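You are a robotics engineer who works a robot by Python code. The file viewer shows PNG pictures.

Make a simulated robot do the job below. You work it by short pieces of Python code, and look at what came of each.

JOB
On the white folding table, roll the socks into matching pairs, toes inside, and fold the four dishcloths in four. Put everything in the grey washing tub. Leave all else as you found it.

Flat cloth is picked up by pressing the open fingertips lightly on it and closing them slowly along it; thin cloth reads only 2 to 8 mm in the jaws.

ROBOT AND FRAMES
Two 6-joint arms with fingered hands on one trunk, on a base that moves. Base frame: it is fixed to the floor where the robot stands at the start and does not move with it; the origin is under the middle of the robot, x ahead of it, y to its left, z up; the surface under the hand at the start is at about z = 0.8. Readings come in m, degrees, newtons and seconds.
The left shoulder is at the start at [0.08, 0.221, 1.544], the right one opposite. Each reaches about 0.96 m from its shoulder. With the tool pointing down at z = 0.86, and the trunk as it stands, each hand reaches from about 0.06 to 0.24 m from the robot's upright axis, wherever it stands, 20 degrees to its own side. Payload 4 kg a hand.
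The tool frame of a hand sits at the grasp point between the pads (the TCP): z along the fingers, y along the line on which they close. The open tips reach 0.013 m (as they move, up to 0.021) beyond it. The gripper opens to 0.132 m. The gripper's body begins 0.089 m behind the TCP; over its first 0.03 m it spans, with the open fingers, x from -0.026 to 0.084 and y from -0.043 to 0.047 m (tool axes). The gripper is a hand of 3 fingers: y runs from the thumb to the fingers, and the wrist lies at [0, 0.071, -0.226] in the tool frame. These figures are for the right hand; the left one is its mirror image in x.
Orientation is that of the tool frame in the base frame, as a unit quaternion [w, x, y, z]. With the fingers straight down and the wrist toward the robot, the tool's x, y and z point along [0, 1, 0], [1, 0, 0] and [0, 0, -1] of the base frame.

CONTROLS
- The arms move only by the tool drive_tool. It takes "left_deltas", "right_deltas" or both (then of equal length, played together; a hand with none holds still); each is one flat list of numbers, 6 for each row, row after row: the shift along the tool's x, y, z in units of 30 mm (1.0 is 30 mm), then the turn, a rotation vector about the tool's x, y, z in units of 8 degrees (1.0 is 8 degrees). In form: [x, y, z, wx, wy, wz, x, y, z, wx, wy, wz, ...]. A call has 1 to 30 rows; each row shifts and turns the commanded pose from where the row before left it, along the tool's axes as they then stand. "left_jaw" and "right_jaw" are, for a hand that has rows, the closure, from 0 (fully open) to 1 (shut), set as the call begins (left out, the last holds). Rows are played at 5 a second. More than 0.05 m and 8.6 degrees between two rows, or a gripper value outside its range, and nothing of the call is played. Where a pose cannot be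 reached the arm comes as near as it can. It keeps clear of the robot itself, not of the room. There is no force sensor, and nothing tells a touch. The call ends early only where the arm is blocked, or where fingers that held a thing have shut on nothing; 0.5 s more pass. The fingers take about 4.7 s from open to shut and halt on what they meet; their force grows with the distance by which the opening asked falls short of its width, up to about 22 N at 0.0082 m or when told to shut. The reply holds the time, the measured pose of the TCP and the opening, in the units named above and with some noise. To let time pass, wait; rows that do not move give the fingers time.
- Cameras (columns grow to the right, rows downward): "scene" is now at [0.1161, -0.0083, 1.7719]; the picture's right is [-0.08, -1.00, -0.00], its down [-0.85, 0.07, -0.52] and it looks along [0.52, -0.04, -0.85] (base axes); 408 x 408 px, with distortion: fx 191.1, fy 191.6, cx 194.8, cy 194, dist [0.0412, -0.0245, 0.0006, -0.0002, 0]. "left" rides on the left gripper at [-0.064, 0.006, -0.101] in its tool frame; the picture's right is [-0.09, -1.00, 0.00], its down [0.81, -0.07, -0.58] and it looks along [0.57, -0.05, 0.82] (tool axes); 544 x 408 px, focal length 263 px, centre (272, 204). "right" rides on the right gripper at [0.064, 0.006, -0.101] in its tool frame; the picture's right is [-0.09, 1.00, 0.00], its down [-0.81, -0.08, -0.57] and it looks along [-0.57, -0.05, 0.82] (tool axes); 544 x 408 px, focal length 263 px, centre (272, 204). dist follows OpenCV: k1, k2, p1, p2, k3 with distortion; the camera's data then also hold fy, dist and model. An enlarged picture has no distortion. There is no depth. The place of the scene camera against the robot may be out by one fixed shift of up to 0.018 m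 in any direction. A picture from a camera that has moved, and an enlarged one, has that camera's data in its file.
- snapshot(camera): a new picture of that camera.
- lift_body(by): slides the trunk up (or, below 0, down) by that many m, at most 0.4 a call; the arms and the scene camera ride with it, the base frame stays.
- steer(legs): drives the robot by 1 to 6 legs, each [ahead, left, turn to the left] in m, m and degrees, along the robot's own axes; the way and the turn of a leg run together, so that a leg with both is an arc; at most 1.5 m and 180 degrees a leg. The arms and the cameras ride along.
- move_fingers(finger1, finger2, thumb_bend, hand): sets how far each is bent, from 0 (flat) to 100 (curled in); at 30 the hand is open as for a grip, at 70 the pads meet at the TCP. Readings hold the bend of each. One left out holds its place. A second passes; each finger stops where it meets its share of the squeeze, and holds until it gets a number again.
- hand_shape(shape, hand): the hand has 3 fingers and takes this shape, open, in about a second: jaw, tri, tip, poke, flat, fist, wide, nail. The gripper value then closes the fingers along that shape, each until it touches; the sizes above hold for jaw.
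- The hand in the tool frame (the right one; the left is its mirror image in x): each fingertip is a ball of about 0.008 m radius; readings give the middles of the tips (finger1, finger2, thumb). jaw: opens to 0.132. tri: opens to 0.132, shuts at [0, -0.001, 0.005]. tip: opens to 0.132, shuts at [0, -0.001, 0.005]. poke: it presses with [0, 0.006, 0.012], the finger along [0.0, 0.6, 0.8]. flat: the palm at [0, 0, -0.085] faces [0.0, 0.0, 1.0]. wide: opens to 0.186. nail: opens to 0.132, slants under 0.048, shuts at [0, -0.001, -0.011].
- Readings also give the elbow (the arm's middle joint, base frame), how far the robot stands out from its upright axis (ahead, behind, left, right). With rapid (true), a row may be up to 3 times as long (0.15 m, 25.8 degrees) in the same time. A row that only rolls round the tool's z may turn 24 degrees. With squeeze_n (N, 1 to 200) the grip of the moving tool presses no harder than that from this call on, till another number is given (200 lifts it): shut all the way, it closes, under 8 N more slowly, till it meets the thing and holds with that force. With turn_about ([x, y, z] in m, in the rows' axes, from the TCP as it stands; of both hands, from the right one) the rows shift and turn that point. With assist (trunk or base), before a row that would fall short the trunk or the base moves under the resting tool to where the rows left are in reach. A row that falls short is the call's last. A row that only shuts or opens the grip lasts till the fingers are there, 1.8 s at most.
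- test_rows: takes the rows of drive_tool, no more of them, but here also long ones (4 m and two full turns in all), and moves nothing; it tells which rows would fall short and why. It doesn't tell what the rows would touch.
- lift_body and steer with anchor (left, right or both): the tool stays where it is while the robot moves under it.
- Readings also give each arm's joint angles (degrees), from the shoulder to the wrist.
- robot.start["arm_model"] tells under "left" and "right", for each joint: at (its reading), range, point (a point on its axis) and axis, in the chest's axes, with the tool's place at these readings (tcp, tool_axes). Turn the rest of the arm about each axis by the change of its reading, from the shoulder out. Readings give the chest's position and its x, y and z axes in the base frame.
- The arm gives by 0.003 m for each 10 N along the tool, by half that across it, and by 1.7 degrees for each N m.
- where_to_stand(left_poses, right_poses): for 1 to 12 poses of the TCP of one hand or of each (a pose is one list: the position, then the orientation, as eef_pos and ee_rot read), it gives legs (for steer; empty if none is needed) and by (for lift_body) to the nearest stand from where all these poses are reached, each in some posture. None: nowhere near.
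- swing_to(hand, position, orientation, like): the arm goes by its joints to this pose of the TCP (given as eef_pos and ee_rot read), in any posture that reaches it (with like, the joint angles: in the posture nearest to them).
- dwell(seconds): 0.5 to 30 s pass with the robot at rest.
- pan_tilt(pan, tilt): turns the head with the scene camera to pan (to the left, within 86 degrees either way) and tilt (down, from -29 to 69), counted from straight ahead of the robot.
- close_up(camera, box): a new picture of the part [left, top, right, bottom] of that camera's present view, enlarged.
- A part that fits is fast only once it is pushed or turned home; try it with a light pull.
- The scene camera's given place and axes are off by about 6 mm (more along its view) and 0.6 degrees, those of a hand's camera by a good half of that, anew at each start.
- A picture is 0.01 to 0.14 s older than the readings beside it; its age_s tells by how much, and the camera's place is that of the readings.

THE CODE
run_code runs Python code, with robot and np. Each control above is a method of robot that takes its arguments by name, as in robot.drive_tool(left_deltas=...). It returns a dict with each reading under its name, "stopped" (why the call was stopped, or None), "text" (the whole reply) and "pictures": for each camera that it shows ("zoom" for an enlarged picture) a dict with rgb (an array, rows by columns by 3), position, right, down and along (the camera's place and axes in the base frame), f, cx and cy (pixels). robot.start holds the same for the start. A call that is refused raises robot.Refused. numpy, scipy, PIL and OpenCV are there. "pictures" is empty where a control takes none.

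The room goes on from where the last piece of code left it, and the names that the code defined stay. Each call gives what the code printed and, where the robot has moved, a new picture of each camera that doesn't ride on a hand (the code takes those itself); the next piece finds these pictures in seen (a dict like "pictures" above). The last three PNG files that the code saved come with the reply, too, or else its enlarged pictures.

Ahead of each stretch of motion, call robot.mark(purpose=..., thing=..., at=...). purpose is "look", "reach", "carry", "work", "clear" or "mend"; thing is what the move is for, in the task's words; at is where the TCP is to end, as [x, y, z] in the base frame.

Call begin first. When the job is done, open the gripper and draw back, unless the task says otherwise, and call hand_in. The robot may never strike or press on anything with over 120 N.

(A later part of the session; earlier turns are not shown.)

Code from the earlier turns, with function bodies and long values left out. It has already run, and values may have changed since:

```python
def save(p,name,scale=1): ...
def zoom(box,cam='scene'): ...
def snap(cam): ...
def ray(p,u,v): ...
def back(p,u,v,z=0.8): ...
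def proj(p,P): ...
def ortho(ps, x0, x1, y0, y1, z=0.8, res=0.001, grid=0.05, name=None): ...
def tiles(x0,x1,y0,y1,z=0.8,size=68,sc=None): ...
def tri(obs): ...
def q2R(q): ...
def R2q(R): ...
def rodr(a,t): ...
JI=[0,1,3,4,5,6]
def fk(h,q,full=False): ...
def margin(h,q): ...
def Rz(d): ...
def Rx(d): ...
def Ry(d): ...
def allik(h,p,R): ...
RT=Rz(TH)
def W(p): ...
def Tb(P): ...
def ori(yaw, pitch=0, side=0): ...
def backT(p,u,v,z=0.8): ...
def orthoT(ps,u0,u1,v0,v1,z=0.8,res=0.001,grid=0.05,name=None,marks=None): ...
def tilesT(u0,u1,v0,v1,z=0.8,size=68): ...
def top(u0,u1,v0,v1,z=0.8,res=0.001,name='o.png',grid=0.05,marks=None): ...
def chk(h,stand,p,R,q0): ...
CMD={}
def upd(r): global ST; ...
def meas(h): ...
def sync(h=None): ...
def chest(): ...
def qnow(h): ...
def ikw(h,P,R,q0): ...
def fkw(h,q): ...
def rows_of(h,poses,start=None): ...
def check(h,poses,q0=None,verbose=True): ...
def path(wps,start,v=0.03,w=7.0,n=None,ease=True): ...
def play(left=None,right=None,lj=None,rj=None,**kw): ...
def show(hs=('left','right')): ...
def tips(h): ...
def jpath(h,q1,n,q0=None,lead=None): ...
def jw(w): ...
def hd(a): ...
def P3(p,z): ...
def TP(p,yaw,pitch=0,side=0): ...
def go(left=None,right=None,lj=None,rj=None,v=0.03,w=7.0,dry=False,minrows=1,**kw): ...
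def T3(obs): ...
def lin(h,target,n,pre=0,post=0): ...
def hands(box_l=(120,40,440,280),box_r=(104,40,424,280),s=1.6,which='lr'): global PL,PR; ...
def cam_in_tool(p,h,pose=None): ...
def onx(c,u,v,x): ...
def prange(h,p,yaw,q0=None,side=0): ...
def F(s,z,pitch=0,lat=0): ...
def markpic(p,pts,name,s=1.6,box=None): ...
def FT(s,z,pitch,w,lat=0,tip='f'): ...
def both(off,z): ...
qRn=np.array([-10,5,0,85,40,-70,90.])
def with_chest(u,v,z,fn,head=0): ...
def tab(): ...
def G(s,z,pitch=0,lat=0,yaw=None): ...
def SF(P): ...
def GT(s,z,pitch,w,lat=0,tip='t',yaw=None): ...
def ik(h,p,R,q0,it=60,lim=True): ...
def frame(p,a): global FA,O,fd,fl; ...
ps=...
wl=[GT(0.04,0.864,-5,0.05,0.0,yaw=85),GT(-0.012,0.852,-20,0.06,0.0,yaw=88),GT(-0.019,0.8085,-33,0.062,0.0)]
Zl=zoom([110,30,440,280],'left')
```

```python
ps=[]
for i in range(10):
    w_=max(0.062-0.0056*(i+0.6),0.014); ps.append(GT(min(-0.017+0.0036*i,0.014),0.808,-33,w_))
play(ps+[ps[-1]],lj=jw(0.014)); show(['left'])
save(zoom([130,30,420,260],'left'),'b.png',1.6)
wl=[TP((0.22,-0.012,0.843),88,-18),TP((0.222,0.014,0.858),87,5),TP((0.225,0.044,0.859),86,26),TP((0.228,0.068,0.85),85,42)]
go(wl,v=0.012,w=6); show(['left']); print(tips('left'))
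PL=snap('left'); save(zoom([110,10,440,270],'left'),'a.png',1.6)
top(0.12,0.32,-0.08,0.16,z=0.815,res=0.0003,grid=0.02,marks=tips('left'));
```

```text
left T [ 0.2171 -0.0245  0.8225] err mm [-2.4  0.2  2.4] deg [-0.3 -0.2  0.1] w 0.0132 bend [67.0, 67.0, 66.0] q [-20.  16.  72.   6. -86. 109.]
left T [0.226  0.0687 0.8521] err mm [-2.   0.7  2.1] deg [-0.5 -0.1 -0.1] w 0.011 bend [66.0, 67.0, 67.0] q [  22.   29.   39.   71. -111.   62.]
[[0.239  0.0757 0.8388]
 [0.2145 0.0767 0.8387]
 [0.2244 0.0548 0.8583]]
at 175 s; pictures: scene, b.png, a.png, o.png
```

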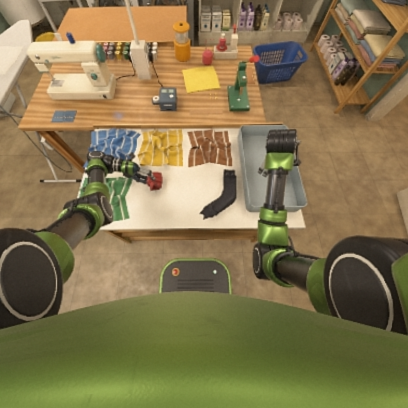

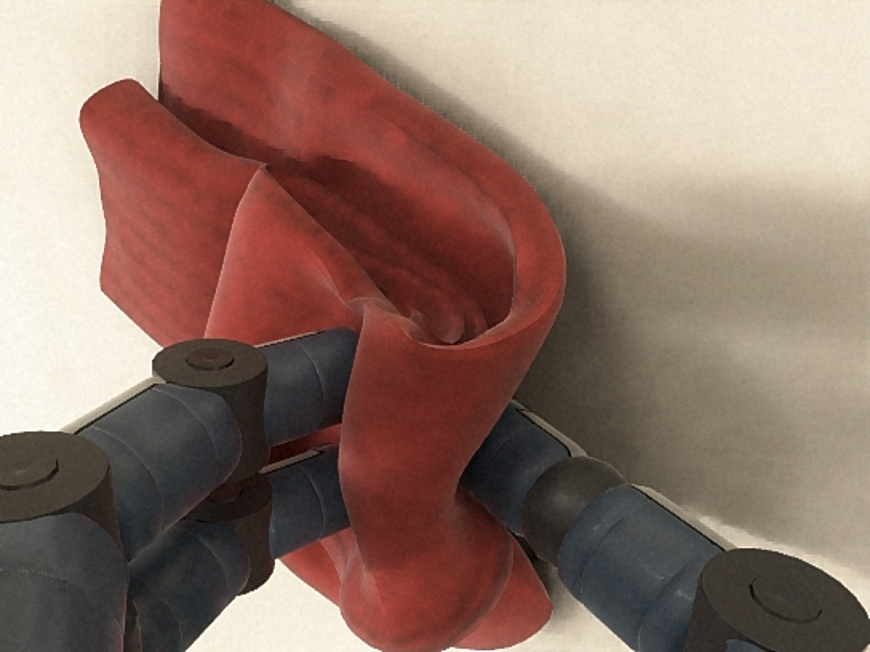

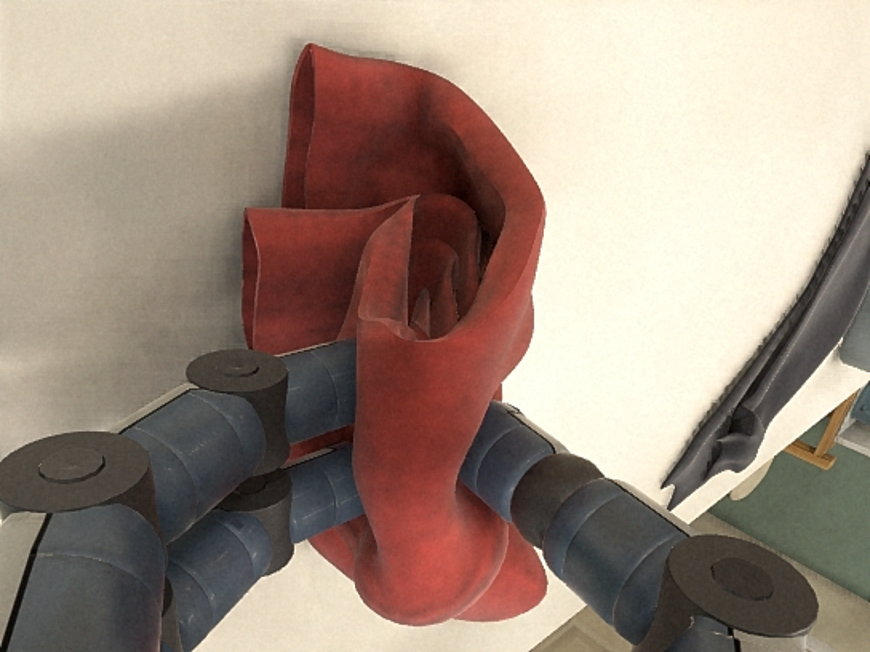

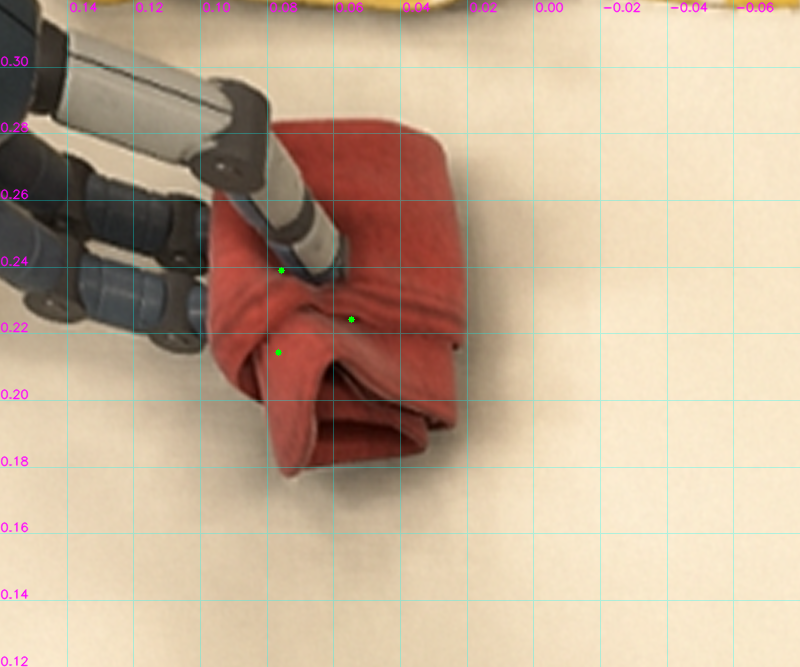

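```python
frame(tips('left')[2],85)
ps=[GT(s,z,p_,w_) for s,z,p_,w_ in [(0.001,0.856,38,0.015),(0.002,0.856,32,0.02),(0.003,0.856,26,0.026),(0.004,0.855,20,0.031),(0.004,0.855,14,0.037),(0.004,0.855,8,0.043),(0.004,0.856,3,0.048),(0.004,0.86,0,0.05)]]
play(ps,lj=jw(0.05))
robot.mark(purpose='clear',thing='red socks',at=W((0.18,0.2,0.93)).tolist())
go([GT(0.004,0.89,0,0.05,yaw=92),TP((0.18,0.2,0.93),120,10)],v=0.025); show()
PL=snap('left'); save(PL,'a.png',1.4)
raw,ps_=top(0.12,0.32,-0.06,0.18,z=0.82,res=0.0003,grid=0.02);
qT,e=ikw('right',*TP((0.21,-0.12,0.95),-95,0),qRn); print(qT,e)
pr=jpath('right',qT,36)
for a in pr[::3]: print('R',Tb(a[0]),RT.T@a[1][:,2])
```

```text
left T [0.1772 0.1992 0.9333] err mm [-2.8 -0.8  3.3] deg [ 0.2 -0.2  0.2] w 0.0479 bend [55.0, 55.0, 56.0] q [  31.    6.  100.   52. -101.  102.]
right T [ 0.1991 -0.44    0.9903] err mm [-0.9 -0.   0.3] deg [-0.4 -0.  -0.1] w 0.0337 bend [60.0, 60.0, 60.0] q [   5.    5.  115.  -22.  -86. -150.]
[-21.0855  16.0523   0.      92.8368  35.3541 -88.9005 121.8565] 2.8337233310455103e-06
R [ 0.2014 -0.4277  0.9907] [ 0.0243  0.0481 -0.9985]
R [ 0.2355 -0.3671  0.9917] [ 0.1877  0.2965 -0.9364]
R [ 0.2686 -0.3154  1.0035] [ 0.3581  0.475  -0.8038]
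R [ 0.2992 -0.276   1.0203] [ 0.5243  0.5611 -0.6406]
R [ 0.3256 -0.2496  1.0359] [ 0.6743  0.5509 -0.4917]
R [ 0.3457 -0.2344  1.0447] [ 0.7944  0.4597 -0.3969]
R [ 0.3574 -0.2262  1.0431] [ 0.8683  0.3175 -0.3812]
R [ 0.3583 -0.22    1.0306] [ 0.8789  0.1615 -0.4488]
R [ 0.3464 -0.2108  1.0096] [ 0.8124  0.0277 -0.5825]
R [ 0.3211 -0.195   0.9852] [ 0.6627 -0.057  -0.7467]
R [ 0.2832 -0.1708  0.9636] [ 0.436  -0.079  -0.8965]
R [ 0.2358 -0.1386  0.9512] [ 0.1528 -0.0394 -0.9875]
at 180 s; pictures: scene, a.png, o.png
```

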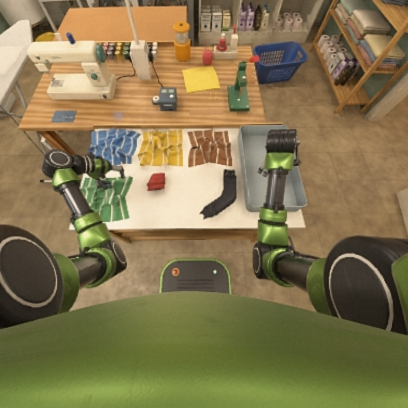

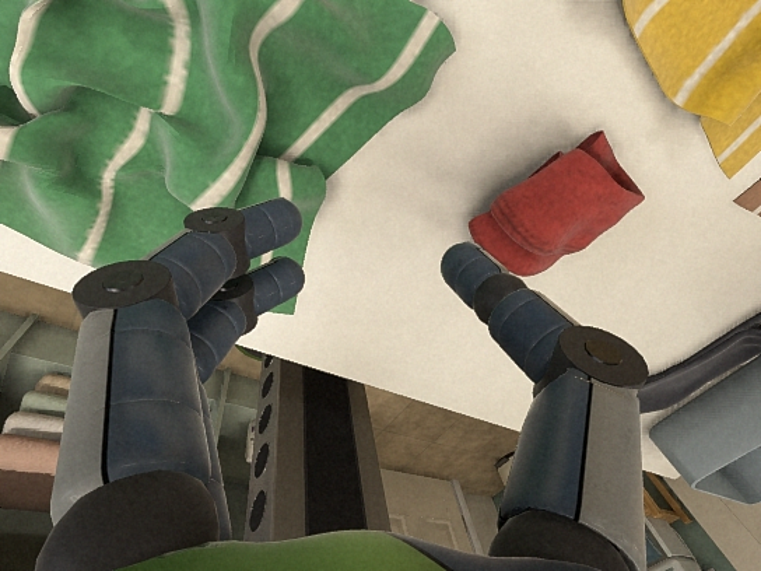

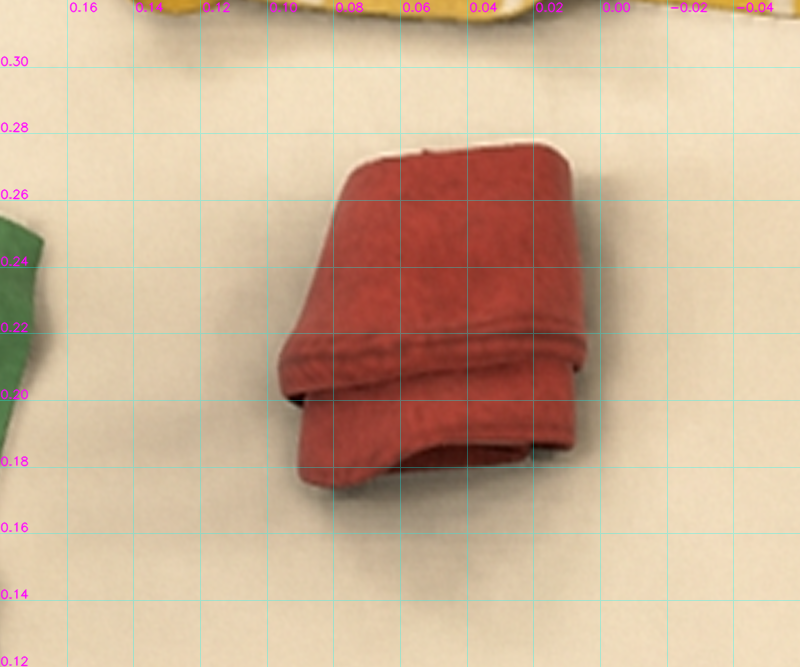

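```python
qT,e=ikw('right',*TP((0.221,0.047,0.895),-91,0),qRn); print(qT,e)
pr=jpath('right',qT,40,lead=[0.7,1,1,1,1.2,1,1.25])
print('min z',min(a[0][2] for a in pr),'max u',max(Tb(a[0])[0] for a in pr)); check('right',pr)
for a in pr[-12::2]: print('R',Tb(a[0]),RT.T@a[1][:,2])
for k in (0,20): rows_of('right',pr[k:k+20],start=CMD['right'] if k==0 else pr[k-1])
for p in [(0.221,0.047,0.818),(0.14,-0.56,0.83),(0.14,-0.45,0.83),(0.14,-0.5,0.96)]:
    q,e=ikw('right',*TP(p,-90,0),qT); print(p,np.round(q[JI]),round(e,4))
```

```text
[-36.3115  31.4666   0.      59.8868  33.5011 -68.2059 121.1102] 3.3324546726333733e-06
min z 0.8950015542539205 max u 0.4201522068918683
right rows 40 min margin 26 max joint step 9 bad [] end q [-36.  31.  60.  34. -68. 121.]
R [ 0.3825 -0.1403  0.9423] [ 0.6461 -0.091  -0.7578]
R [ 0.3608 -0.1138  0.9271] [ 0.5257 -0.0958 -0.8453]
R [ 0.3353 -0.0837  0.9146] [ 0.3941 -0.083  -0.9153]
R [ 0.3065 -0.0503  0.9053] [ 0.2589 -0.0581 -0.9642]
R [ 0.2743 -0.0136  0.8993] [ 0.1291 -0.0283 -0.9912]
R [0.2362 0.0295 0.8957] [ 0.0186 -0.0031 -0.9998]
(0.221, 0.047, 0.818) [-36.  36.  39.  39. -55. 109.] 0.0001
(0.14, -0.56, 0.83) [  35.   13.   76.   34. -112.   61.] 0.0001
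(0.14, -0.45, 0.83) [  23.    5.   87.   38. -106.   74.] 0.0
(0.14, -0.5, 0.96) [  29.   10.  103.   44. -115.   84.] 0.071
at 180 s; pictures: none, as the robot has not moved
```

```python
robot.mark(purpose='reach',thing='rolled red socks',at=W((0.221,0.047,0.818)).tolist())
play(None,pr,rj=jw(0.105)); show(['right'])
PR=snap('right'); markpic(PR,[P3(t,0.8) for t in tips('right')],'a.png')
orthoT(PR,0.12,0.32,-0.06,0.16,z=0.82,res=0.0004,grid=0.02,name='b.png',marks=tips('right'));
```

```text
right T [0.2202 0.0475 0.8957] err mm [-0.8  0.5  0.7] deg [ 0.2  0.1 -0. ] w 0.1055 bend [38.0, 38.0, 38.0] q [-37.  30.  62.  33. -69. 122.]
at 189 s; pictures: scene, a.png, b.png
```

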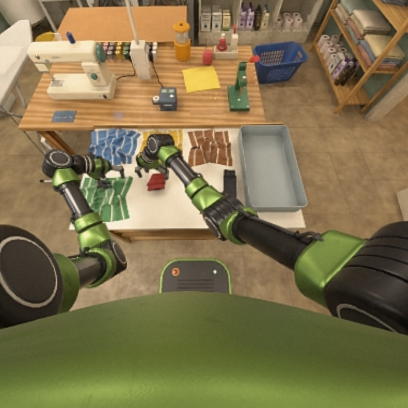

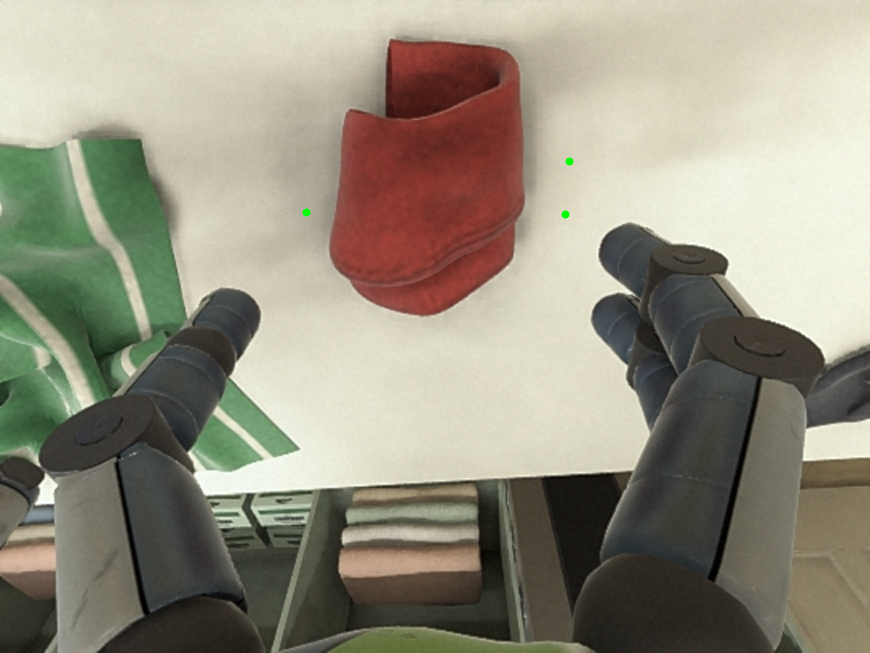

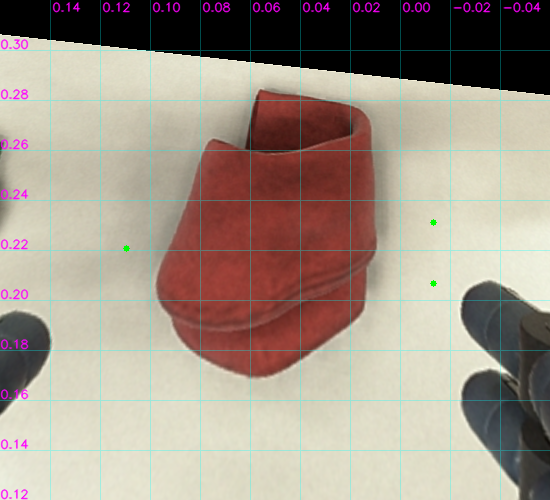

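```python
go(None,[TP((0.225,0.049,0.84),-91),TP((0.225,0.049,0.8165),-91)],v=0.02)
play(None,[CMD['right']]*13,rj=jw(0.026)); show(['right'])
save(zoom([110,30,430,270],'right'),'b.png',1.5)
robot.mark(purpose='carry',thing='rolled red socks',at=W((0.15,-0.545,0.822)).tolist())
go(None,[TP((0.222,0.04,0.87),-92),TP((0.2,-0.1,0.93),-97)],v=0.025); show(['right'])
save(zoom([110,30,430,270],'right'),'a.png',1.5); save(zoom([160,150,230,220]),'c.png',1.6)
```

```text
right T [0.2246 0.0487 0.8169] err mm [-0.4 -0.3  0.4] deg [-0.  -0.1 -0. ] w 0.0196 bend [64.0, 64.0, 64.0] q [-36.  36.  39.  39. -55. 110.]
right T [ 0.1992 -0.1003  0.9309] err mm [-0.8 -0.3  0.9] deg [-0.1  0.  -0. ] w 0.0196 bend [64.0, 64.0, 64.0] q [-24.  14.  92.  34. -84. 124.]
at 197 s; pictures: scene, b.png, a.png, c.png
```

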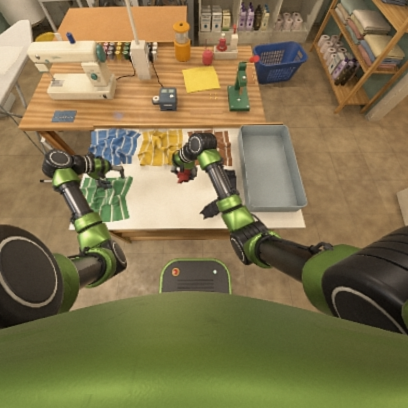

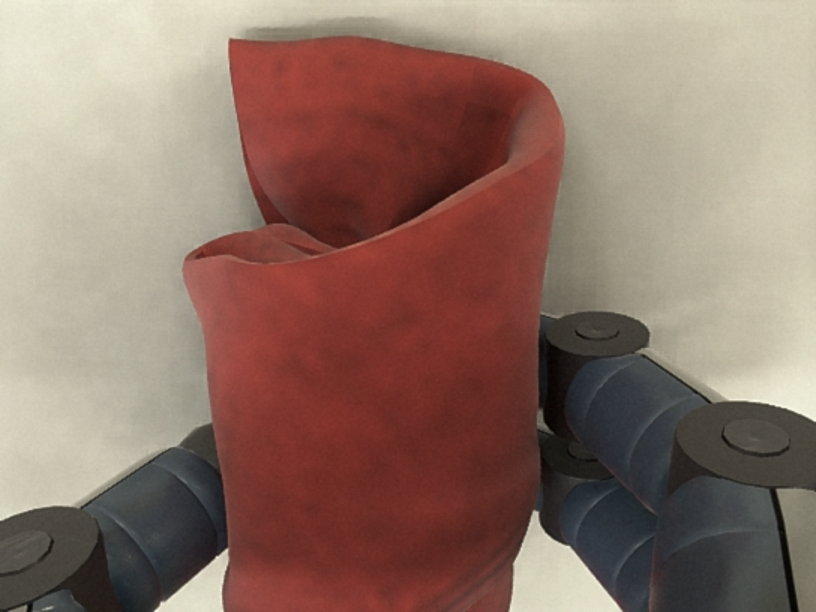

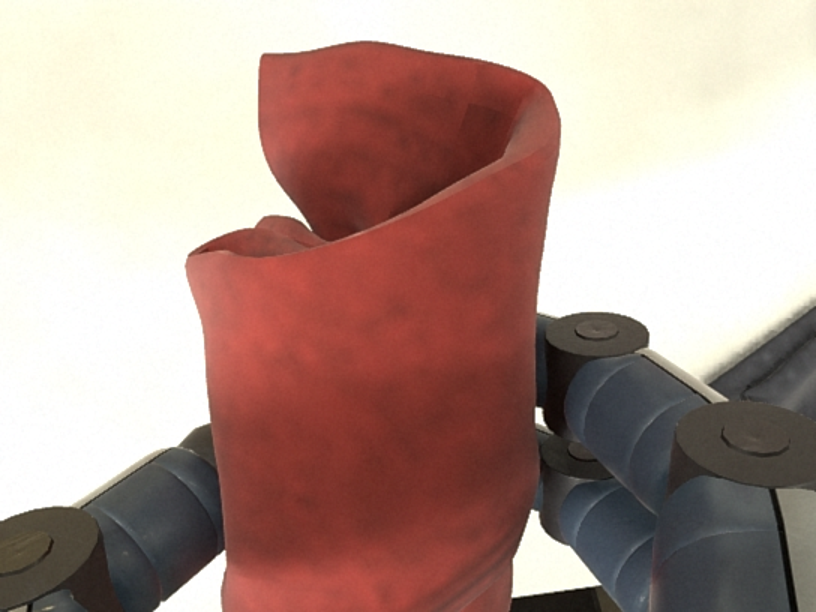

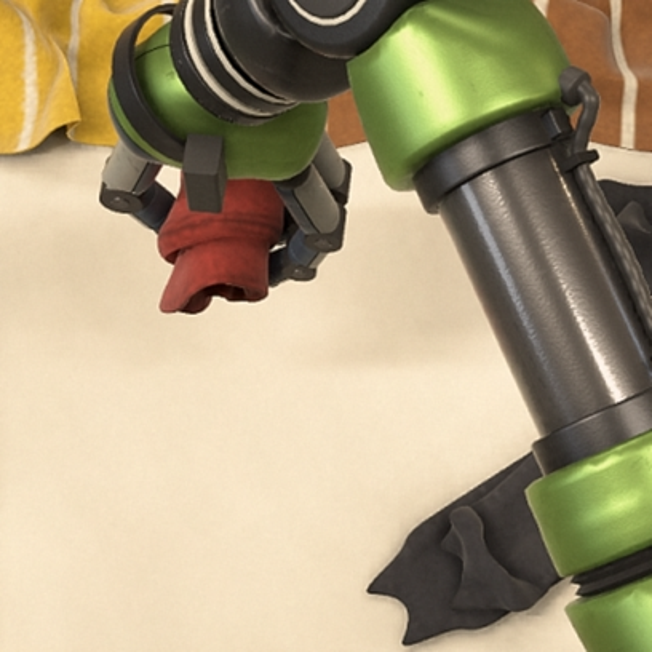

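```python
wr=[TP((0.175,-0.32,0.945),-102,0,-8),TP((0.158,-0.49,0.935),-104,-3,-16),TP((0.153,-0.545,0.875),-97,-3,-8),TP((0.152,-0.547,0.828),-93,-2,-2)]
go(None,wr,v=0.03,dry=True)
```

```text
right rows 19 min margin 7 max joint step 8 bad [] end q [  33.   11.   79.   35. -107.   65.]
at 197 s; pictures: none, as the robot has not moved
```

```python
go(None,wr,v=0.03); show(['right'])
PR=snap('right'); save(PR,'a.png',1.5); save(zoom([240,160,310,230]),'c.png',1.8)
```

```text
right T [ 0.1523 -0.5474  0.8278] err mm [ 0.3 -0.4 -0.2] deg [-0.2  0.1 -0.1] w 0.0196 bend [64.0, 64.0, 64.0] q [  33.   11.   80.   35. -107.   65.]
at 203 s; pictures: scene, a.png, c.png
```

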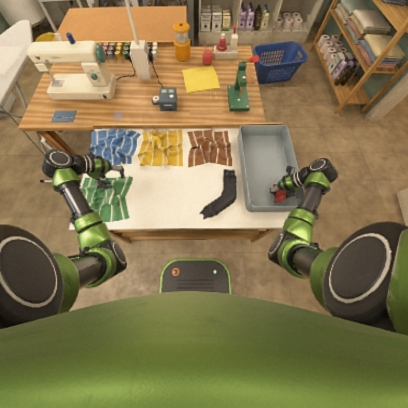

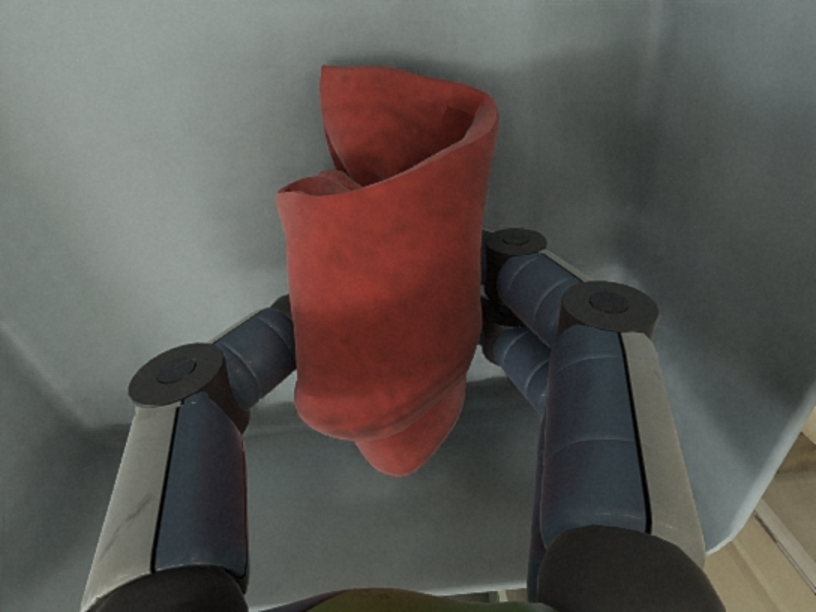

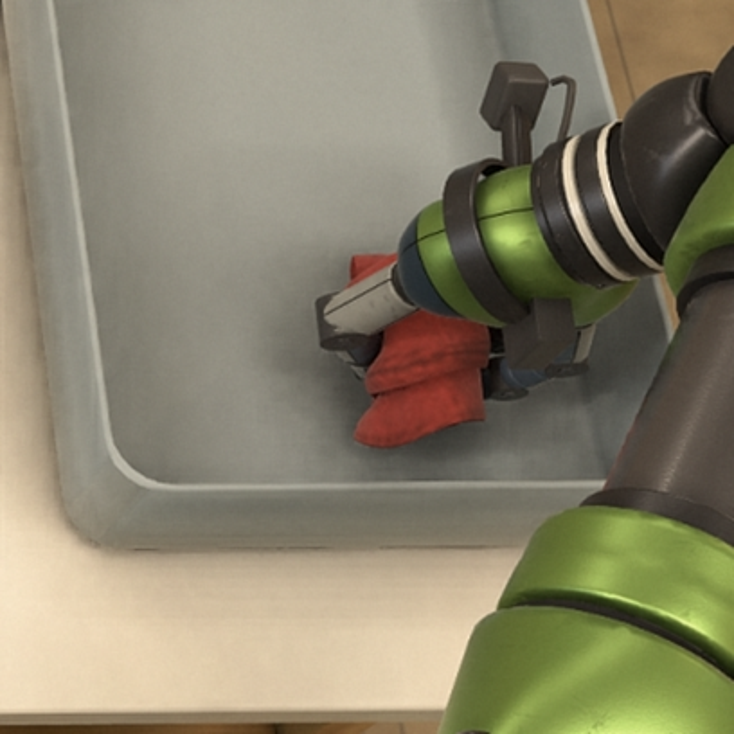

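```python
robot.mark(purpose='clear',thing='rolled red socks',at=W((0.2,-0.47,0.97)).tolist())
play(None,lin('right',TP((0.152,-0.54,0.827),-93,-2,-2),6,post=4),rj=jw(0.078)); show(['right'])
O=np.array([0.053,-0.176,0]); FA=-58; fd=hd(FA); fl=hd(FA+90)
go(None,[TP((0.153,-0.54,0.87),-96,-3,-7),TP((0.16,-0.535,0.915),-101,-3,-13)],v=0.02)
PR=snap('right'); save(PR,'b.png',1.4)
robot.mark(purpose='reach',thing='toes of the dark socks',at=F(0.038,0.816)[0].tolist())
go([TP((0.11,-0.05,0.91),121,3),F(0.036,0.865),F(0.036,0.845)],[TP((0.22,-0.51,0.97),-108,0,-20)],lj=jw(0.036)); show()
Zl=zoom([140,60,400,260],'left'); markpic(Zl,[P3(t,0.804) for t in tips('left')],'a.png')
save(zoom([240,160,310,230]),'c.png',1.8)
```

```text
right T [ 0.1516 -0.5403  0.8276] err mm [-0.4 -0.3  0.6] deg [-0.1  0.1 -0.1] w 0.0765 bend [47.0, 47.0, 47.0] q [  32.   10.   81.   35. -107.   66.]
left T [ 0.0702 -0.2062  0.8471] err mm [-1.9  0.3  2.1] deg [-0.2 -0.2  0.1] w 0.0363 bend [59.0, 59.0, 59.0] q [-40.  -5. 101.  13. -59. 159.]
right T [ 0.2204 -0.511   0.9699] err mm [ 0.4 -1.  -0.1] deg [ 0.  -0.1 -0.2] w 0.0765 bend [47.0, 47.0, 47.0] q [ 28.   6. 107.  43. -99.  85.]
at 211 s; pictures: scene, b.png, a.png, c.png
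```

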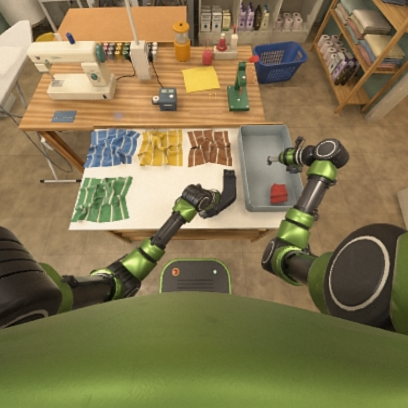

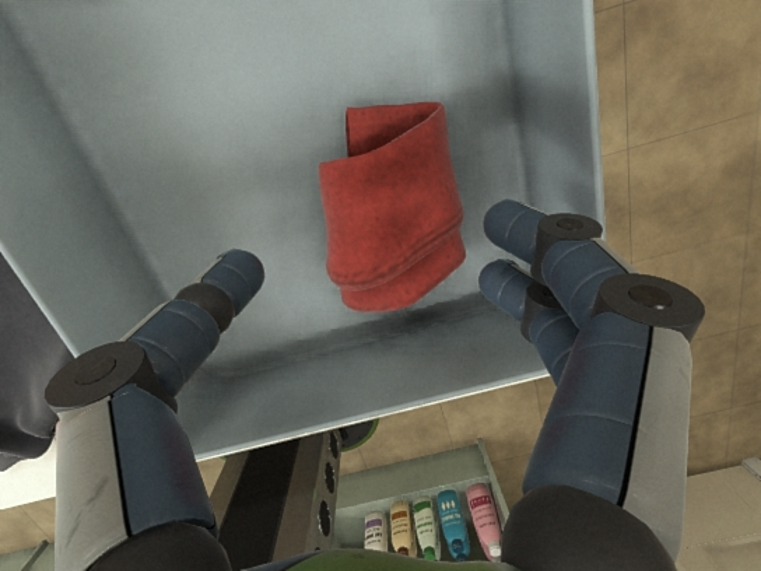

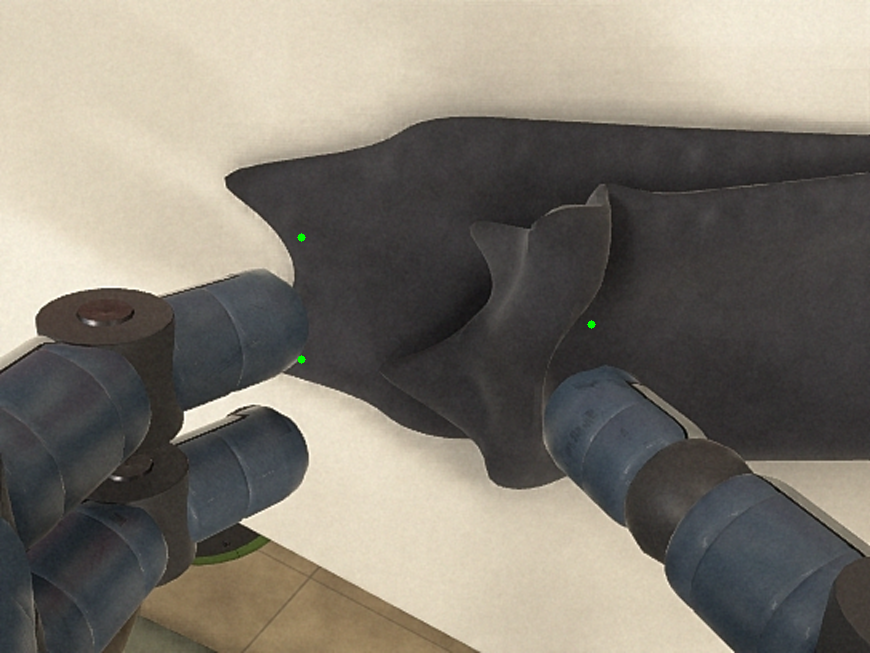

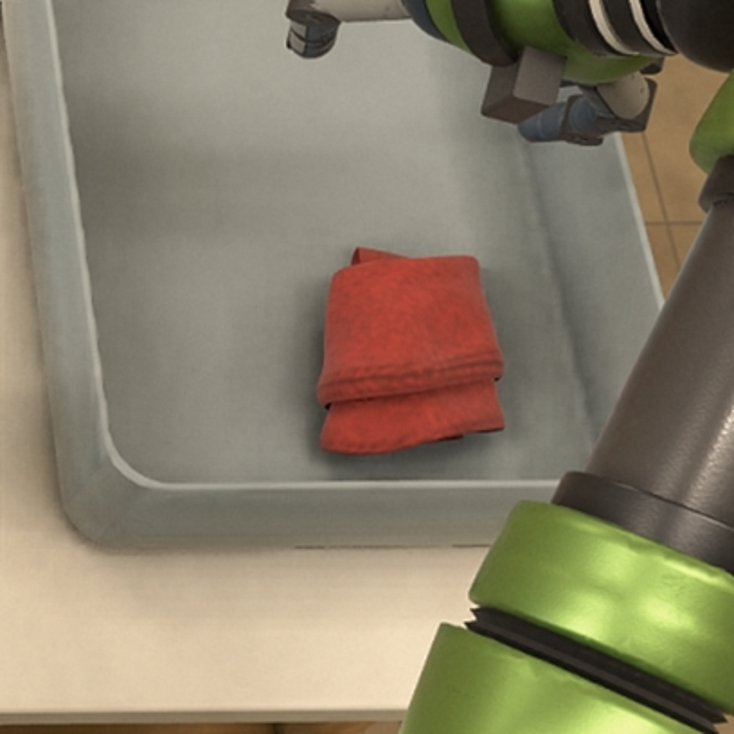

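```python
P_,R_=meas('left'); CMD['left']=(P_+np.array([0.0003,0.0005,0.0005]),R_)
go([F(0.040,0.826),F(0.040,0.8152)],lj=jw(0.04),v=0.01); show(['left'])
play(lin('left',F(0.058,0.8152),7,post=2),lj=1); show(['left'])
save(zoom([140,60,400,260],'left'),'a.png',1.6)
wl=[TP((0.095,-0.215,0.87),121,3,-2),TP((0.115,-0.175,0.96),121,8,-10),TP((0.125,-0.09,1.05),125,10,-22),TP((0.122,0.02,1.075),130,10,-30),TP((0.115,0.085,1.065),132,10,-30)]
go(wl,v=0.025,dry=True);
```

```text
left T [ 0.0741 -0.2112  0.8165] err mm [-0.1 -1.3  1.3] deg [ 0.2 -0.2 -0.1] w 0.0401 bend [58.0, 58.0, 57.0] q [-40.  -4.  95.  14. -53. 157.]
left T [ 0.0847 -0.2266  0.8167] err mm [ 1.  -1.5  1.5] deg [ 0.2 -0.2 -0.1] w 0.0 bend [71.0, 71.0, 69.0] q [-41.  -1.  92.  14. -53. 158.]
left rows 20 min margin 1 max joint step 4 bad [] end q [  23.    9.  115.   65. -114.  152.]
at 215 s; pictures: scene, a.png
```

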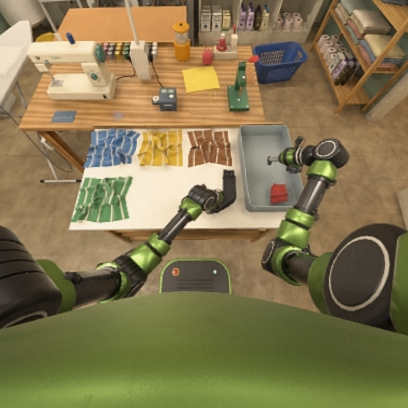

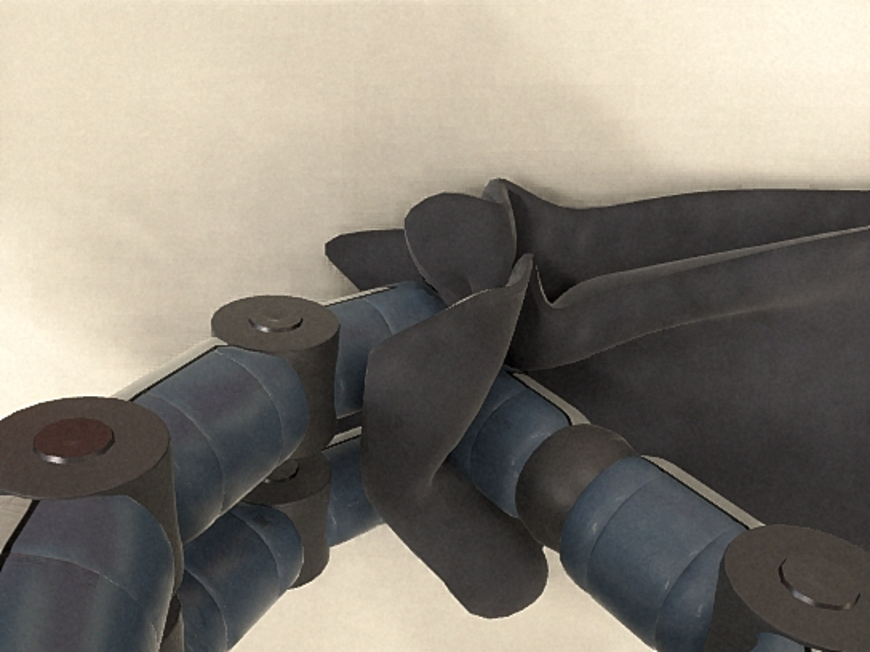

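```python
robot.mark(purpose='work',thing='roll the dark socks from the toes',at=W((0.243,-0.16,0.826)).tolist())
wl=[TP((0.095,-0.215,0.87),121,3,-2),TP((0.115,-0.175,0.96),121,8,-10),TP((0.125,-0.09,1.05),125,9,-22),TP((0.124,0.02,1.078),131,8,-31),TP((0.12,0.08,1.07),135,8,-32)]
go(wl,v=0.022); show(['left'])
hands(None,None,s=1.3,which='l'); save(zoom([120,140,190,210]),'c.png',2)
```

```text
left T [0.119  0.0798 1.069 ] err mm [-1.  -0.2 -1. ] deg [0.2 0.  0. ] w 0.0 bend [71.0, 71.0, 69.0] q [  23.    9.  115.   64. -113.  156.]
at 221 s; pictures: scene, a.png, c.png
```

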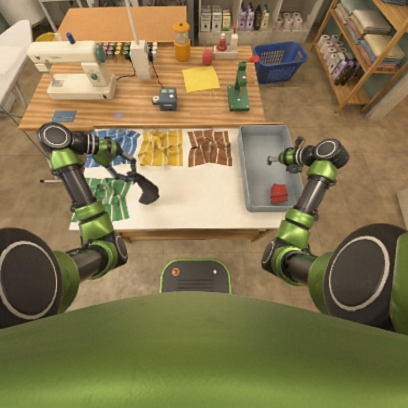

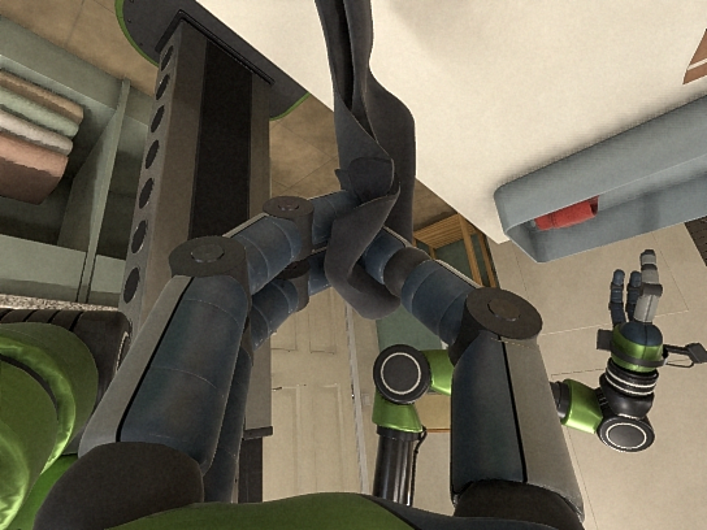

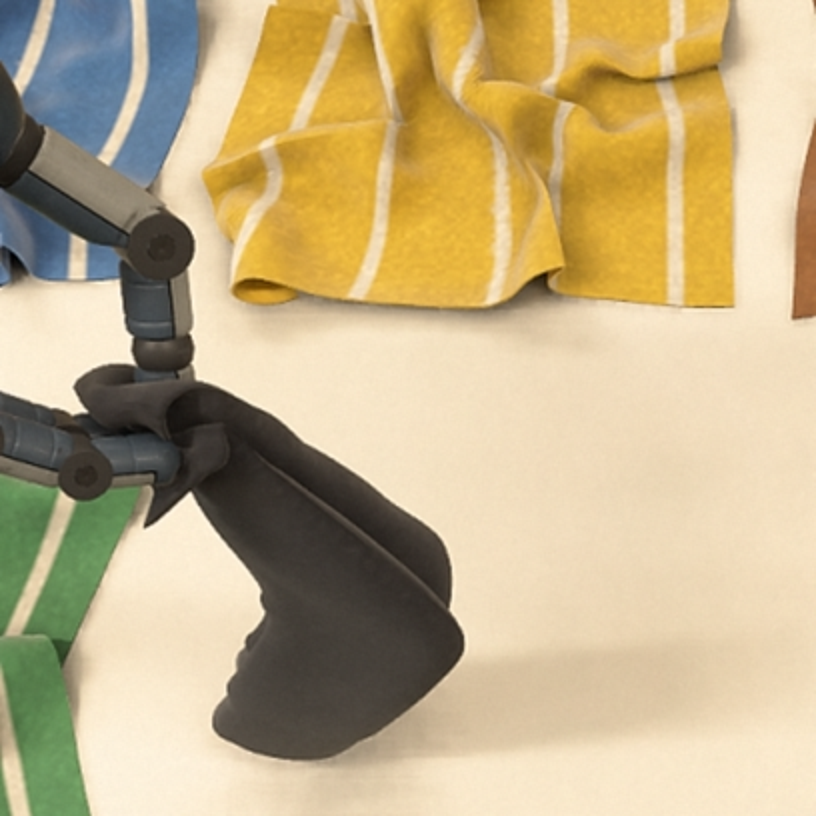

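```python
def bright(p,name,s=2,g=0.5):
    im=(255*(p['rgb']/255.)**g).astype(np.uint8); save(im,name,s)
Z1=zoom([130,178,166,214]); bright(Z1,'a.png')
for z in (0.80,0.82,0.84): print(z,backT(zoom([120,140,190,210]),300/2,757/2,z))
bright(zoom([180,0,380,150],'left'),'b.png',1.5); PR=snap('right'); save(PR,'c.png',1.5); print(proj(PR,W((0.1,0.07,0.83))))
```

```text
0.8 [0.1094 0.094  0.8   ]
0.82 [0.1019 0.0885 0.82  ]
0.84 [0.0944 0.0831 0.84  ]
[[-84.0494 408.2415]]
at 221 s; pictures: a.png, b.png, c.png
```

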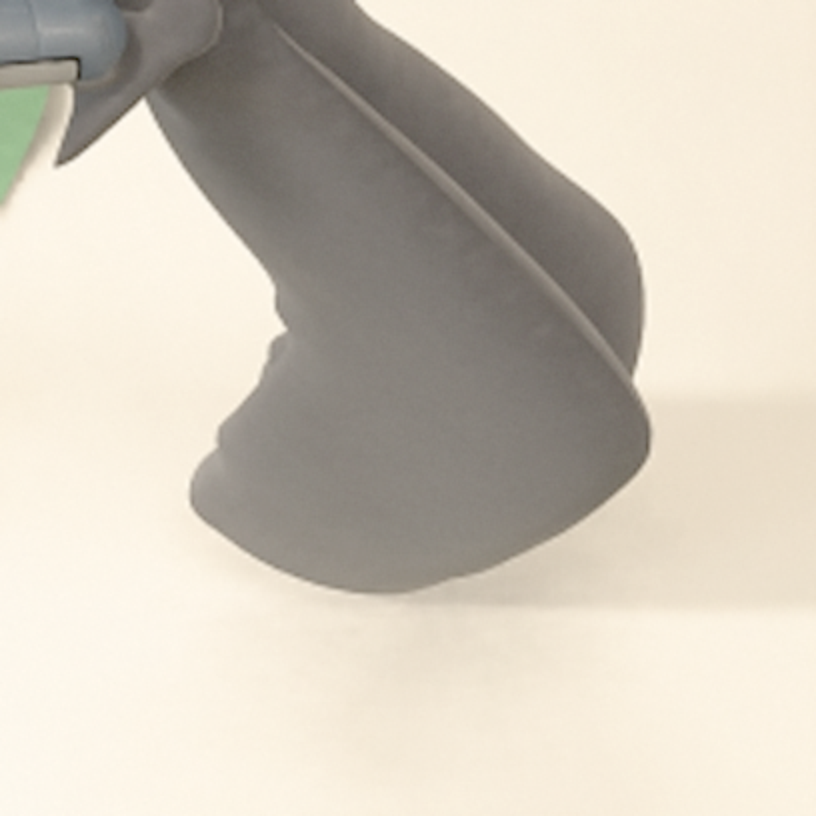

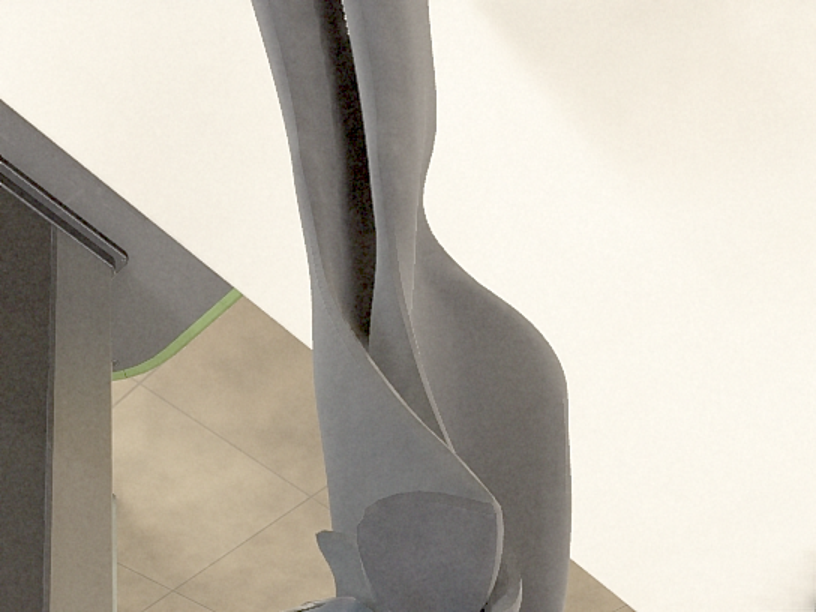

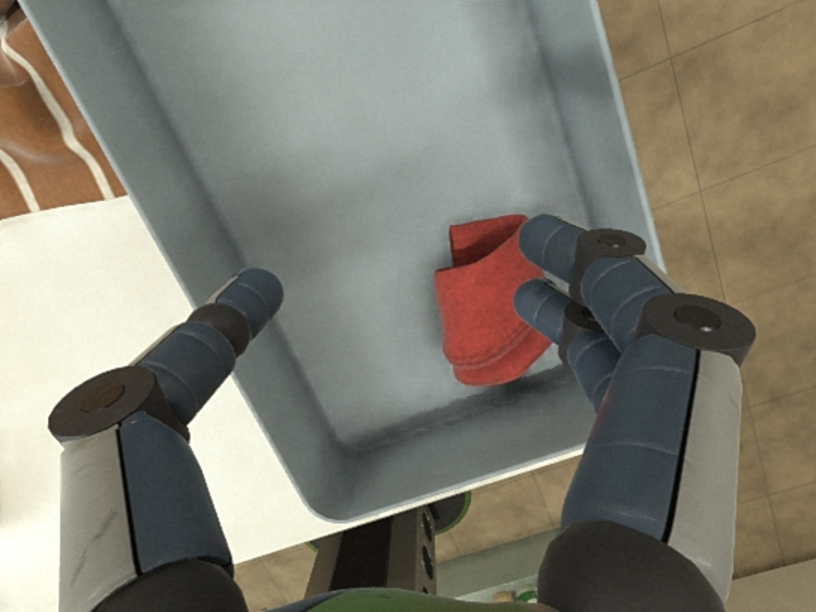

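```python
wl=[TP((0.12,0.082,1.04),133,10,-30),TP((0.14,0.058,1.0),130,12,-26),TP((0.18,0.012,0.952),129,13,-20),TP((0.215,-0.04,0.912),131,16,-12)]
go(wl,v=0.016); show(['left'])
PL=snap('left'); bright(PL,'a.png',1.3,0.7); bright(zoom([130,150,205,225]),'c.png',2,0.7)
```

```text
left T [ 0.2143 -0.0411  0.9108] err mm [-0.7 -1.1 -1.2] deg [ 0.2  0.  -0.2] w 0.0 bend [71.0, 72.0, 69.0] q [  1.   3.  98.  50. -73. 129.]
at 225 s; pictures: scene, a.png, c.png
```

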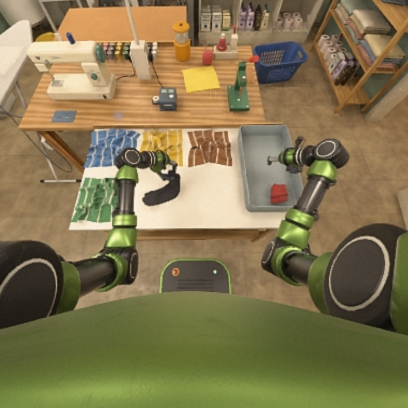

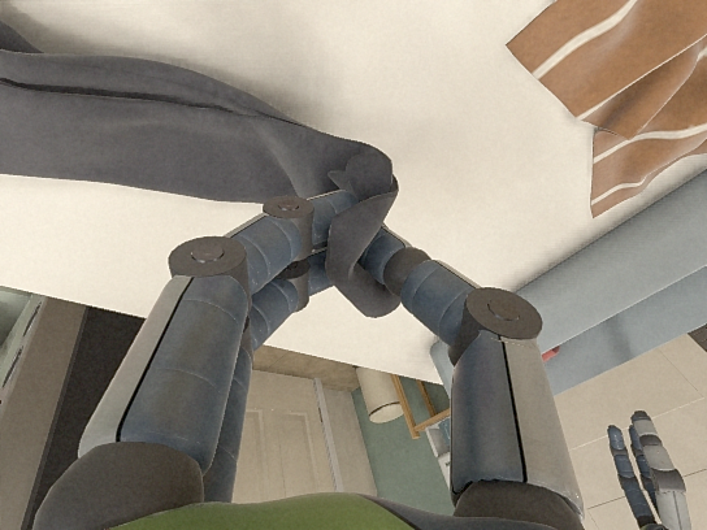

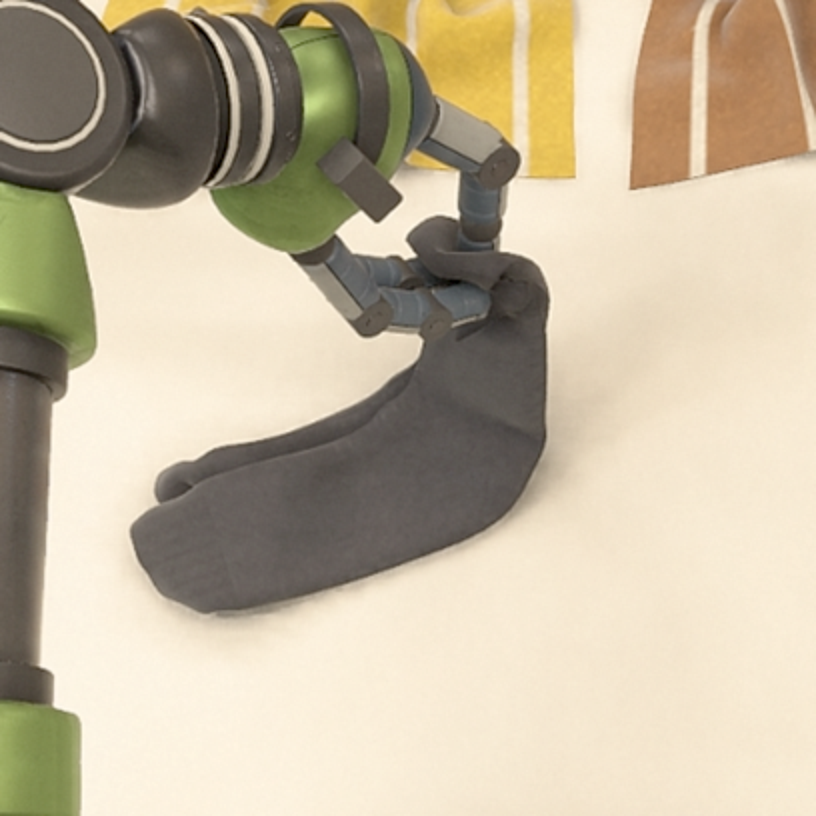

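```python
wl=[TP((0.232,-0.095,0.872),133,22,-4),TP((0.224,-0.155,0.858),132,26,0)]
go(wl,v=0.016); show(['left'])
PL=snap('left'); bright(PL,'a.png',1.4,0.7)
ps_=tilesT(0.08,0.34,-0.26,0.10)
for p in ps_: p['rgb']=(255*(p['rgb']/255.)**0.7).astype(np.uint8)
orthoT(ps_,0.08,0.34,-0.26,0.10,z=0.805,res=0.0004,grid=0.02,name='o.png',marks=tips('left'));
```

```text
left T [ 0.2234 -0.1561  0.8571] err mm [-0.6 -1.1 -0.9] deg [-0.  -0.2  0.2] w 0.0 bend [71.0, 72.0, 69.0] q [-18.  -2.  90.  50. -37. 123.]
at 227 s; pictures: scene, a.png, o.png
```

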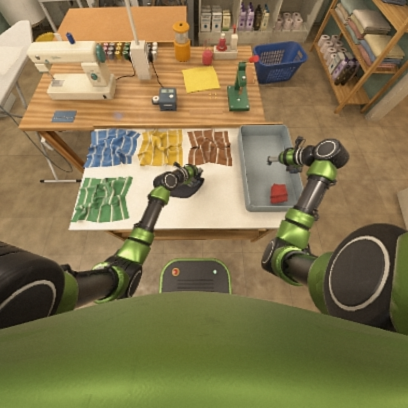

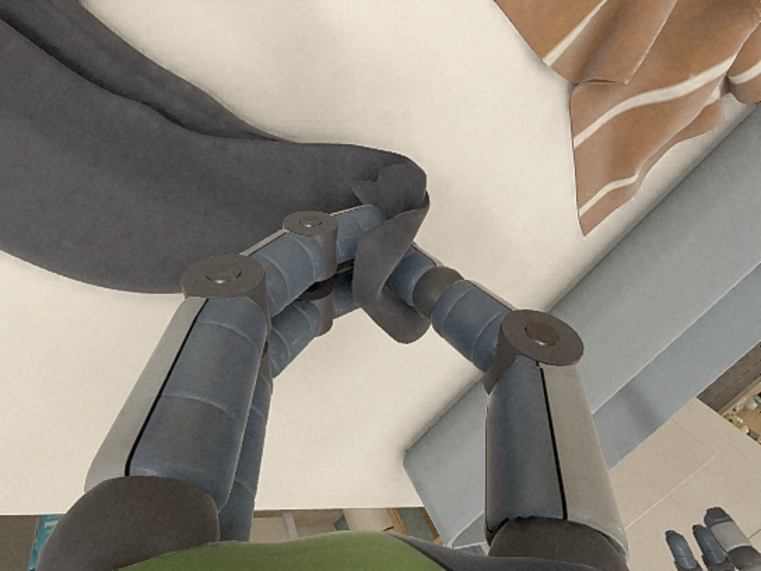

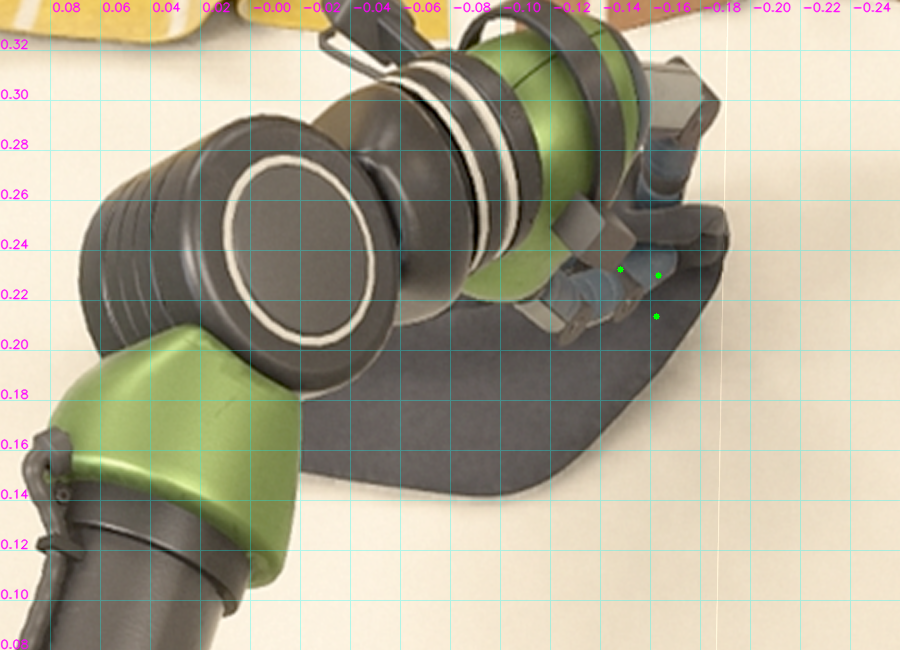

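```python
hc=np.array([0.175,-0.100,0]); frame(hc,138)
wl=[G(-0.058,0.861,34,0,131),G(-0.04,0.854,43,0,129),G(-0.024,0.836,50,0,126)]
go(wl,v=0.01); show(['left'])
def topb(u0,u1,v0,v1,z=0.815,res=0.0004,g=0.7,marks=None,name='o.png',grid=0.02):
    ps_=tilesT(u0,u1,v0,v1,z)
    for p in ps_: p['rgb']=(255*(p['rgb']/255.)**g).astype(np.uint8)
    return orthoT(ps_,u0,u1,v0,v1,z=z,res=res,grid=grid,name=name,marks=marks)
Zl=zoom([110,40,440,290],'left'); bright(Zl,'a.png',1.6,0.65)
topb(0.08,0.30,-0.22,0.08,marks=tips('left'));
```

```text
left T [ 0.1928 -0.1164  0.8354] err mm [-0.1 -0.3 -0.6] deg [-0.1 -0.  -0.2] w 0.0 bend [72.0, 72.0, 69.0] q [ -3.  -7.  79. 105. -53.  66.]
at 230 s; pictures: scene, a.png, o.png
```

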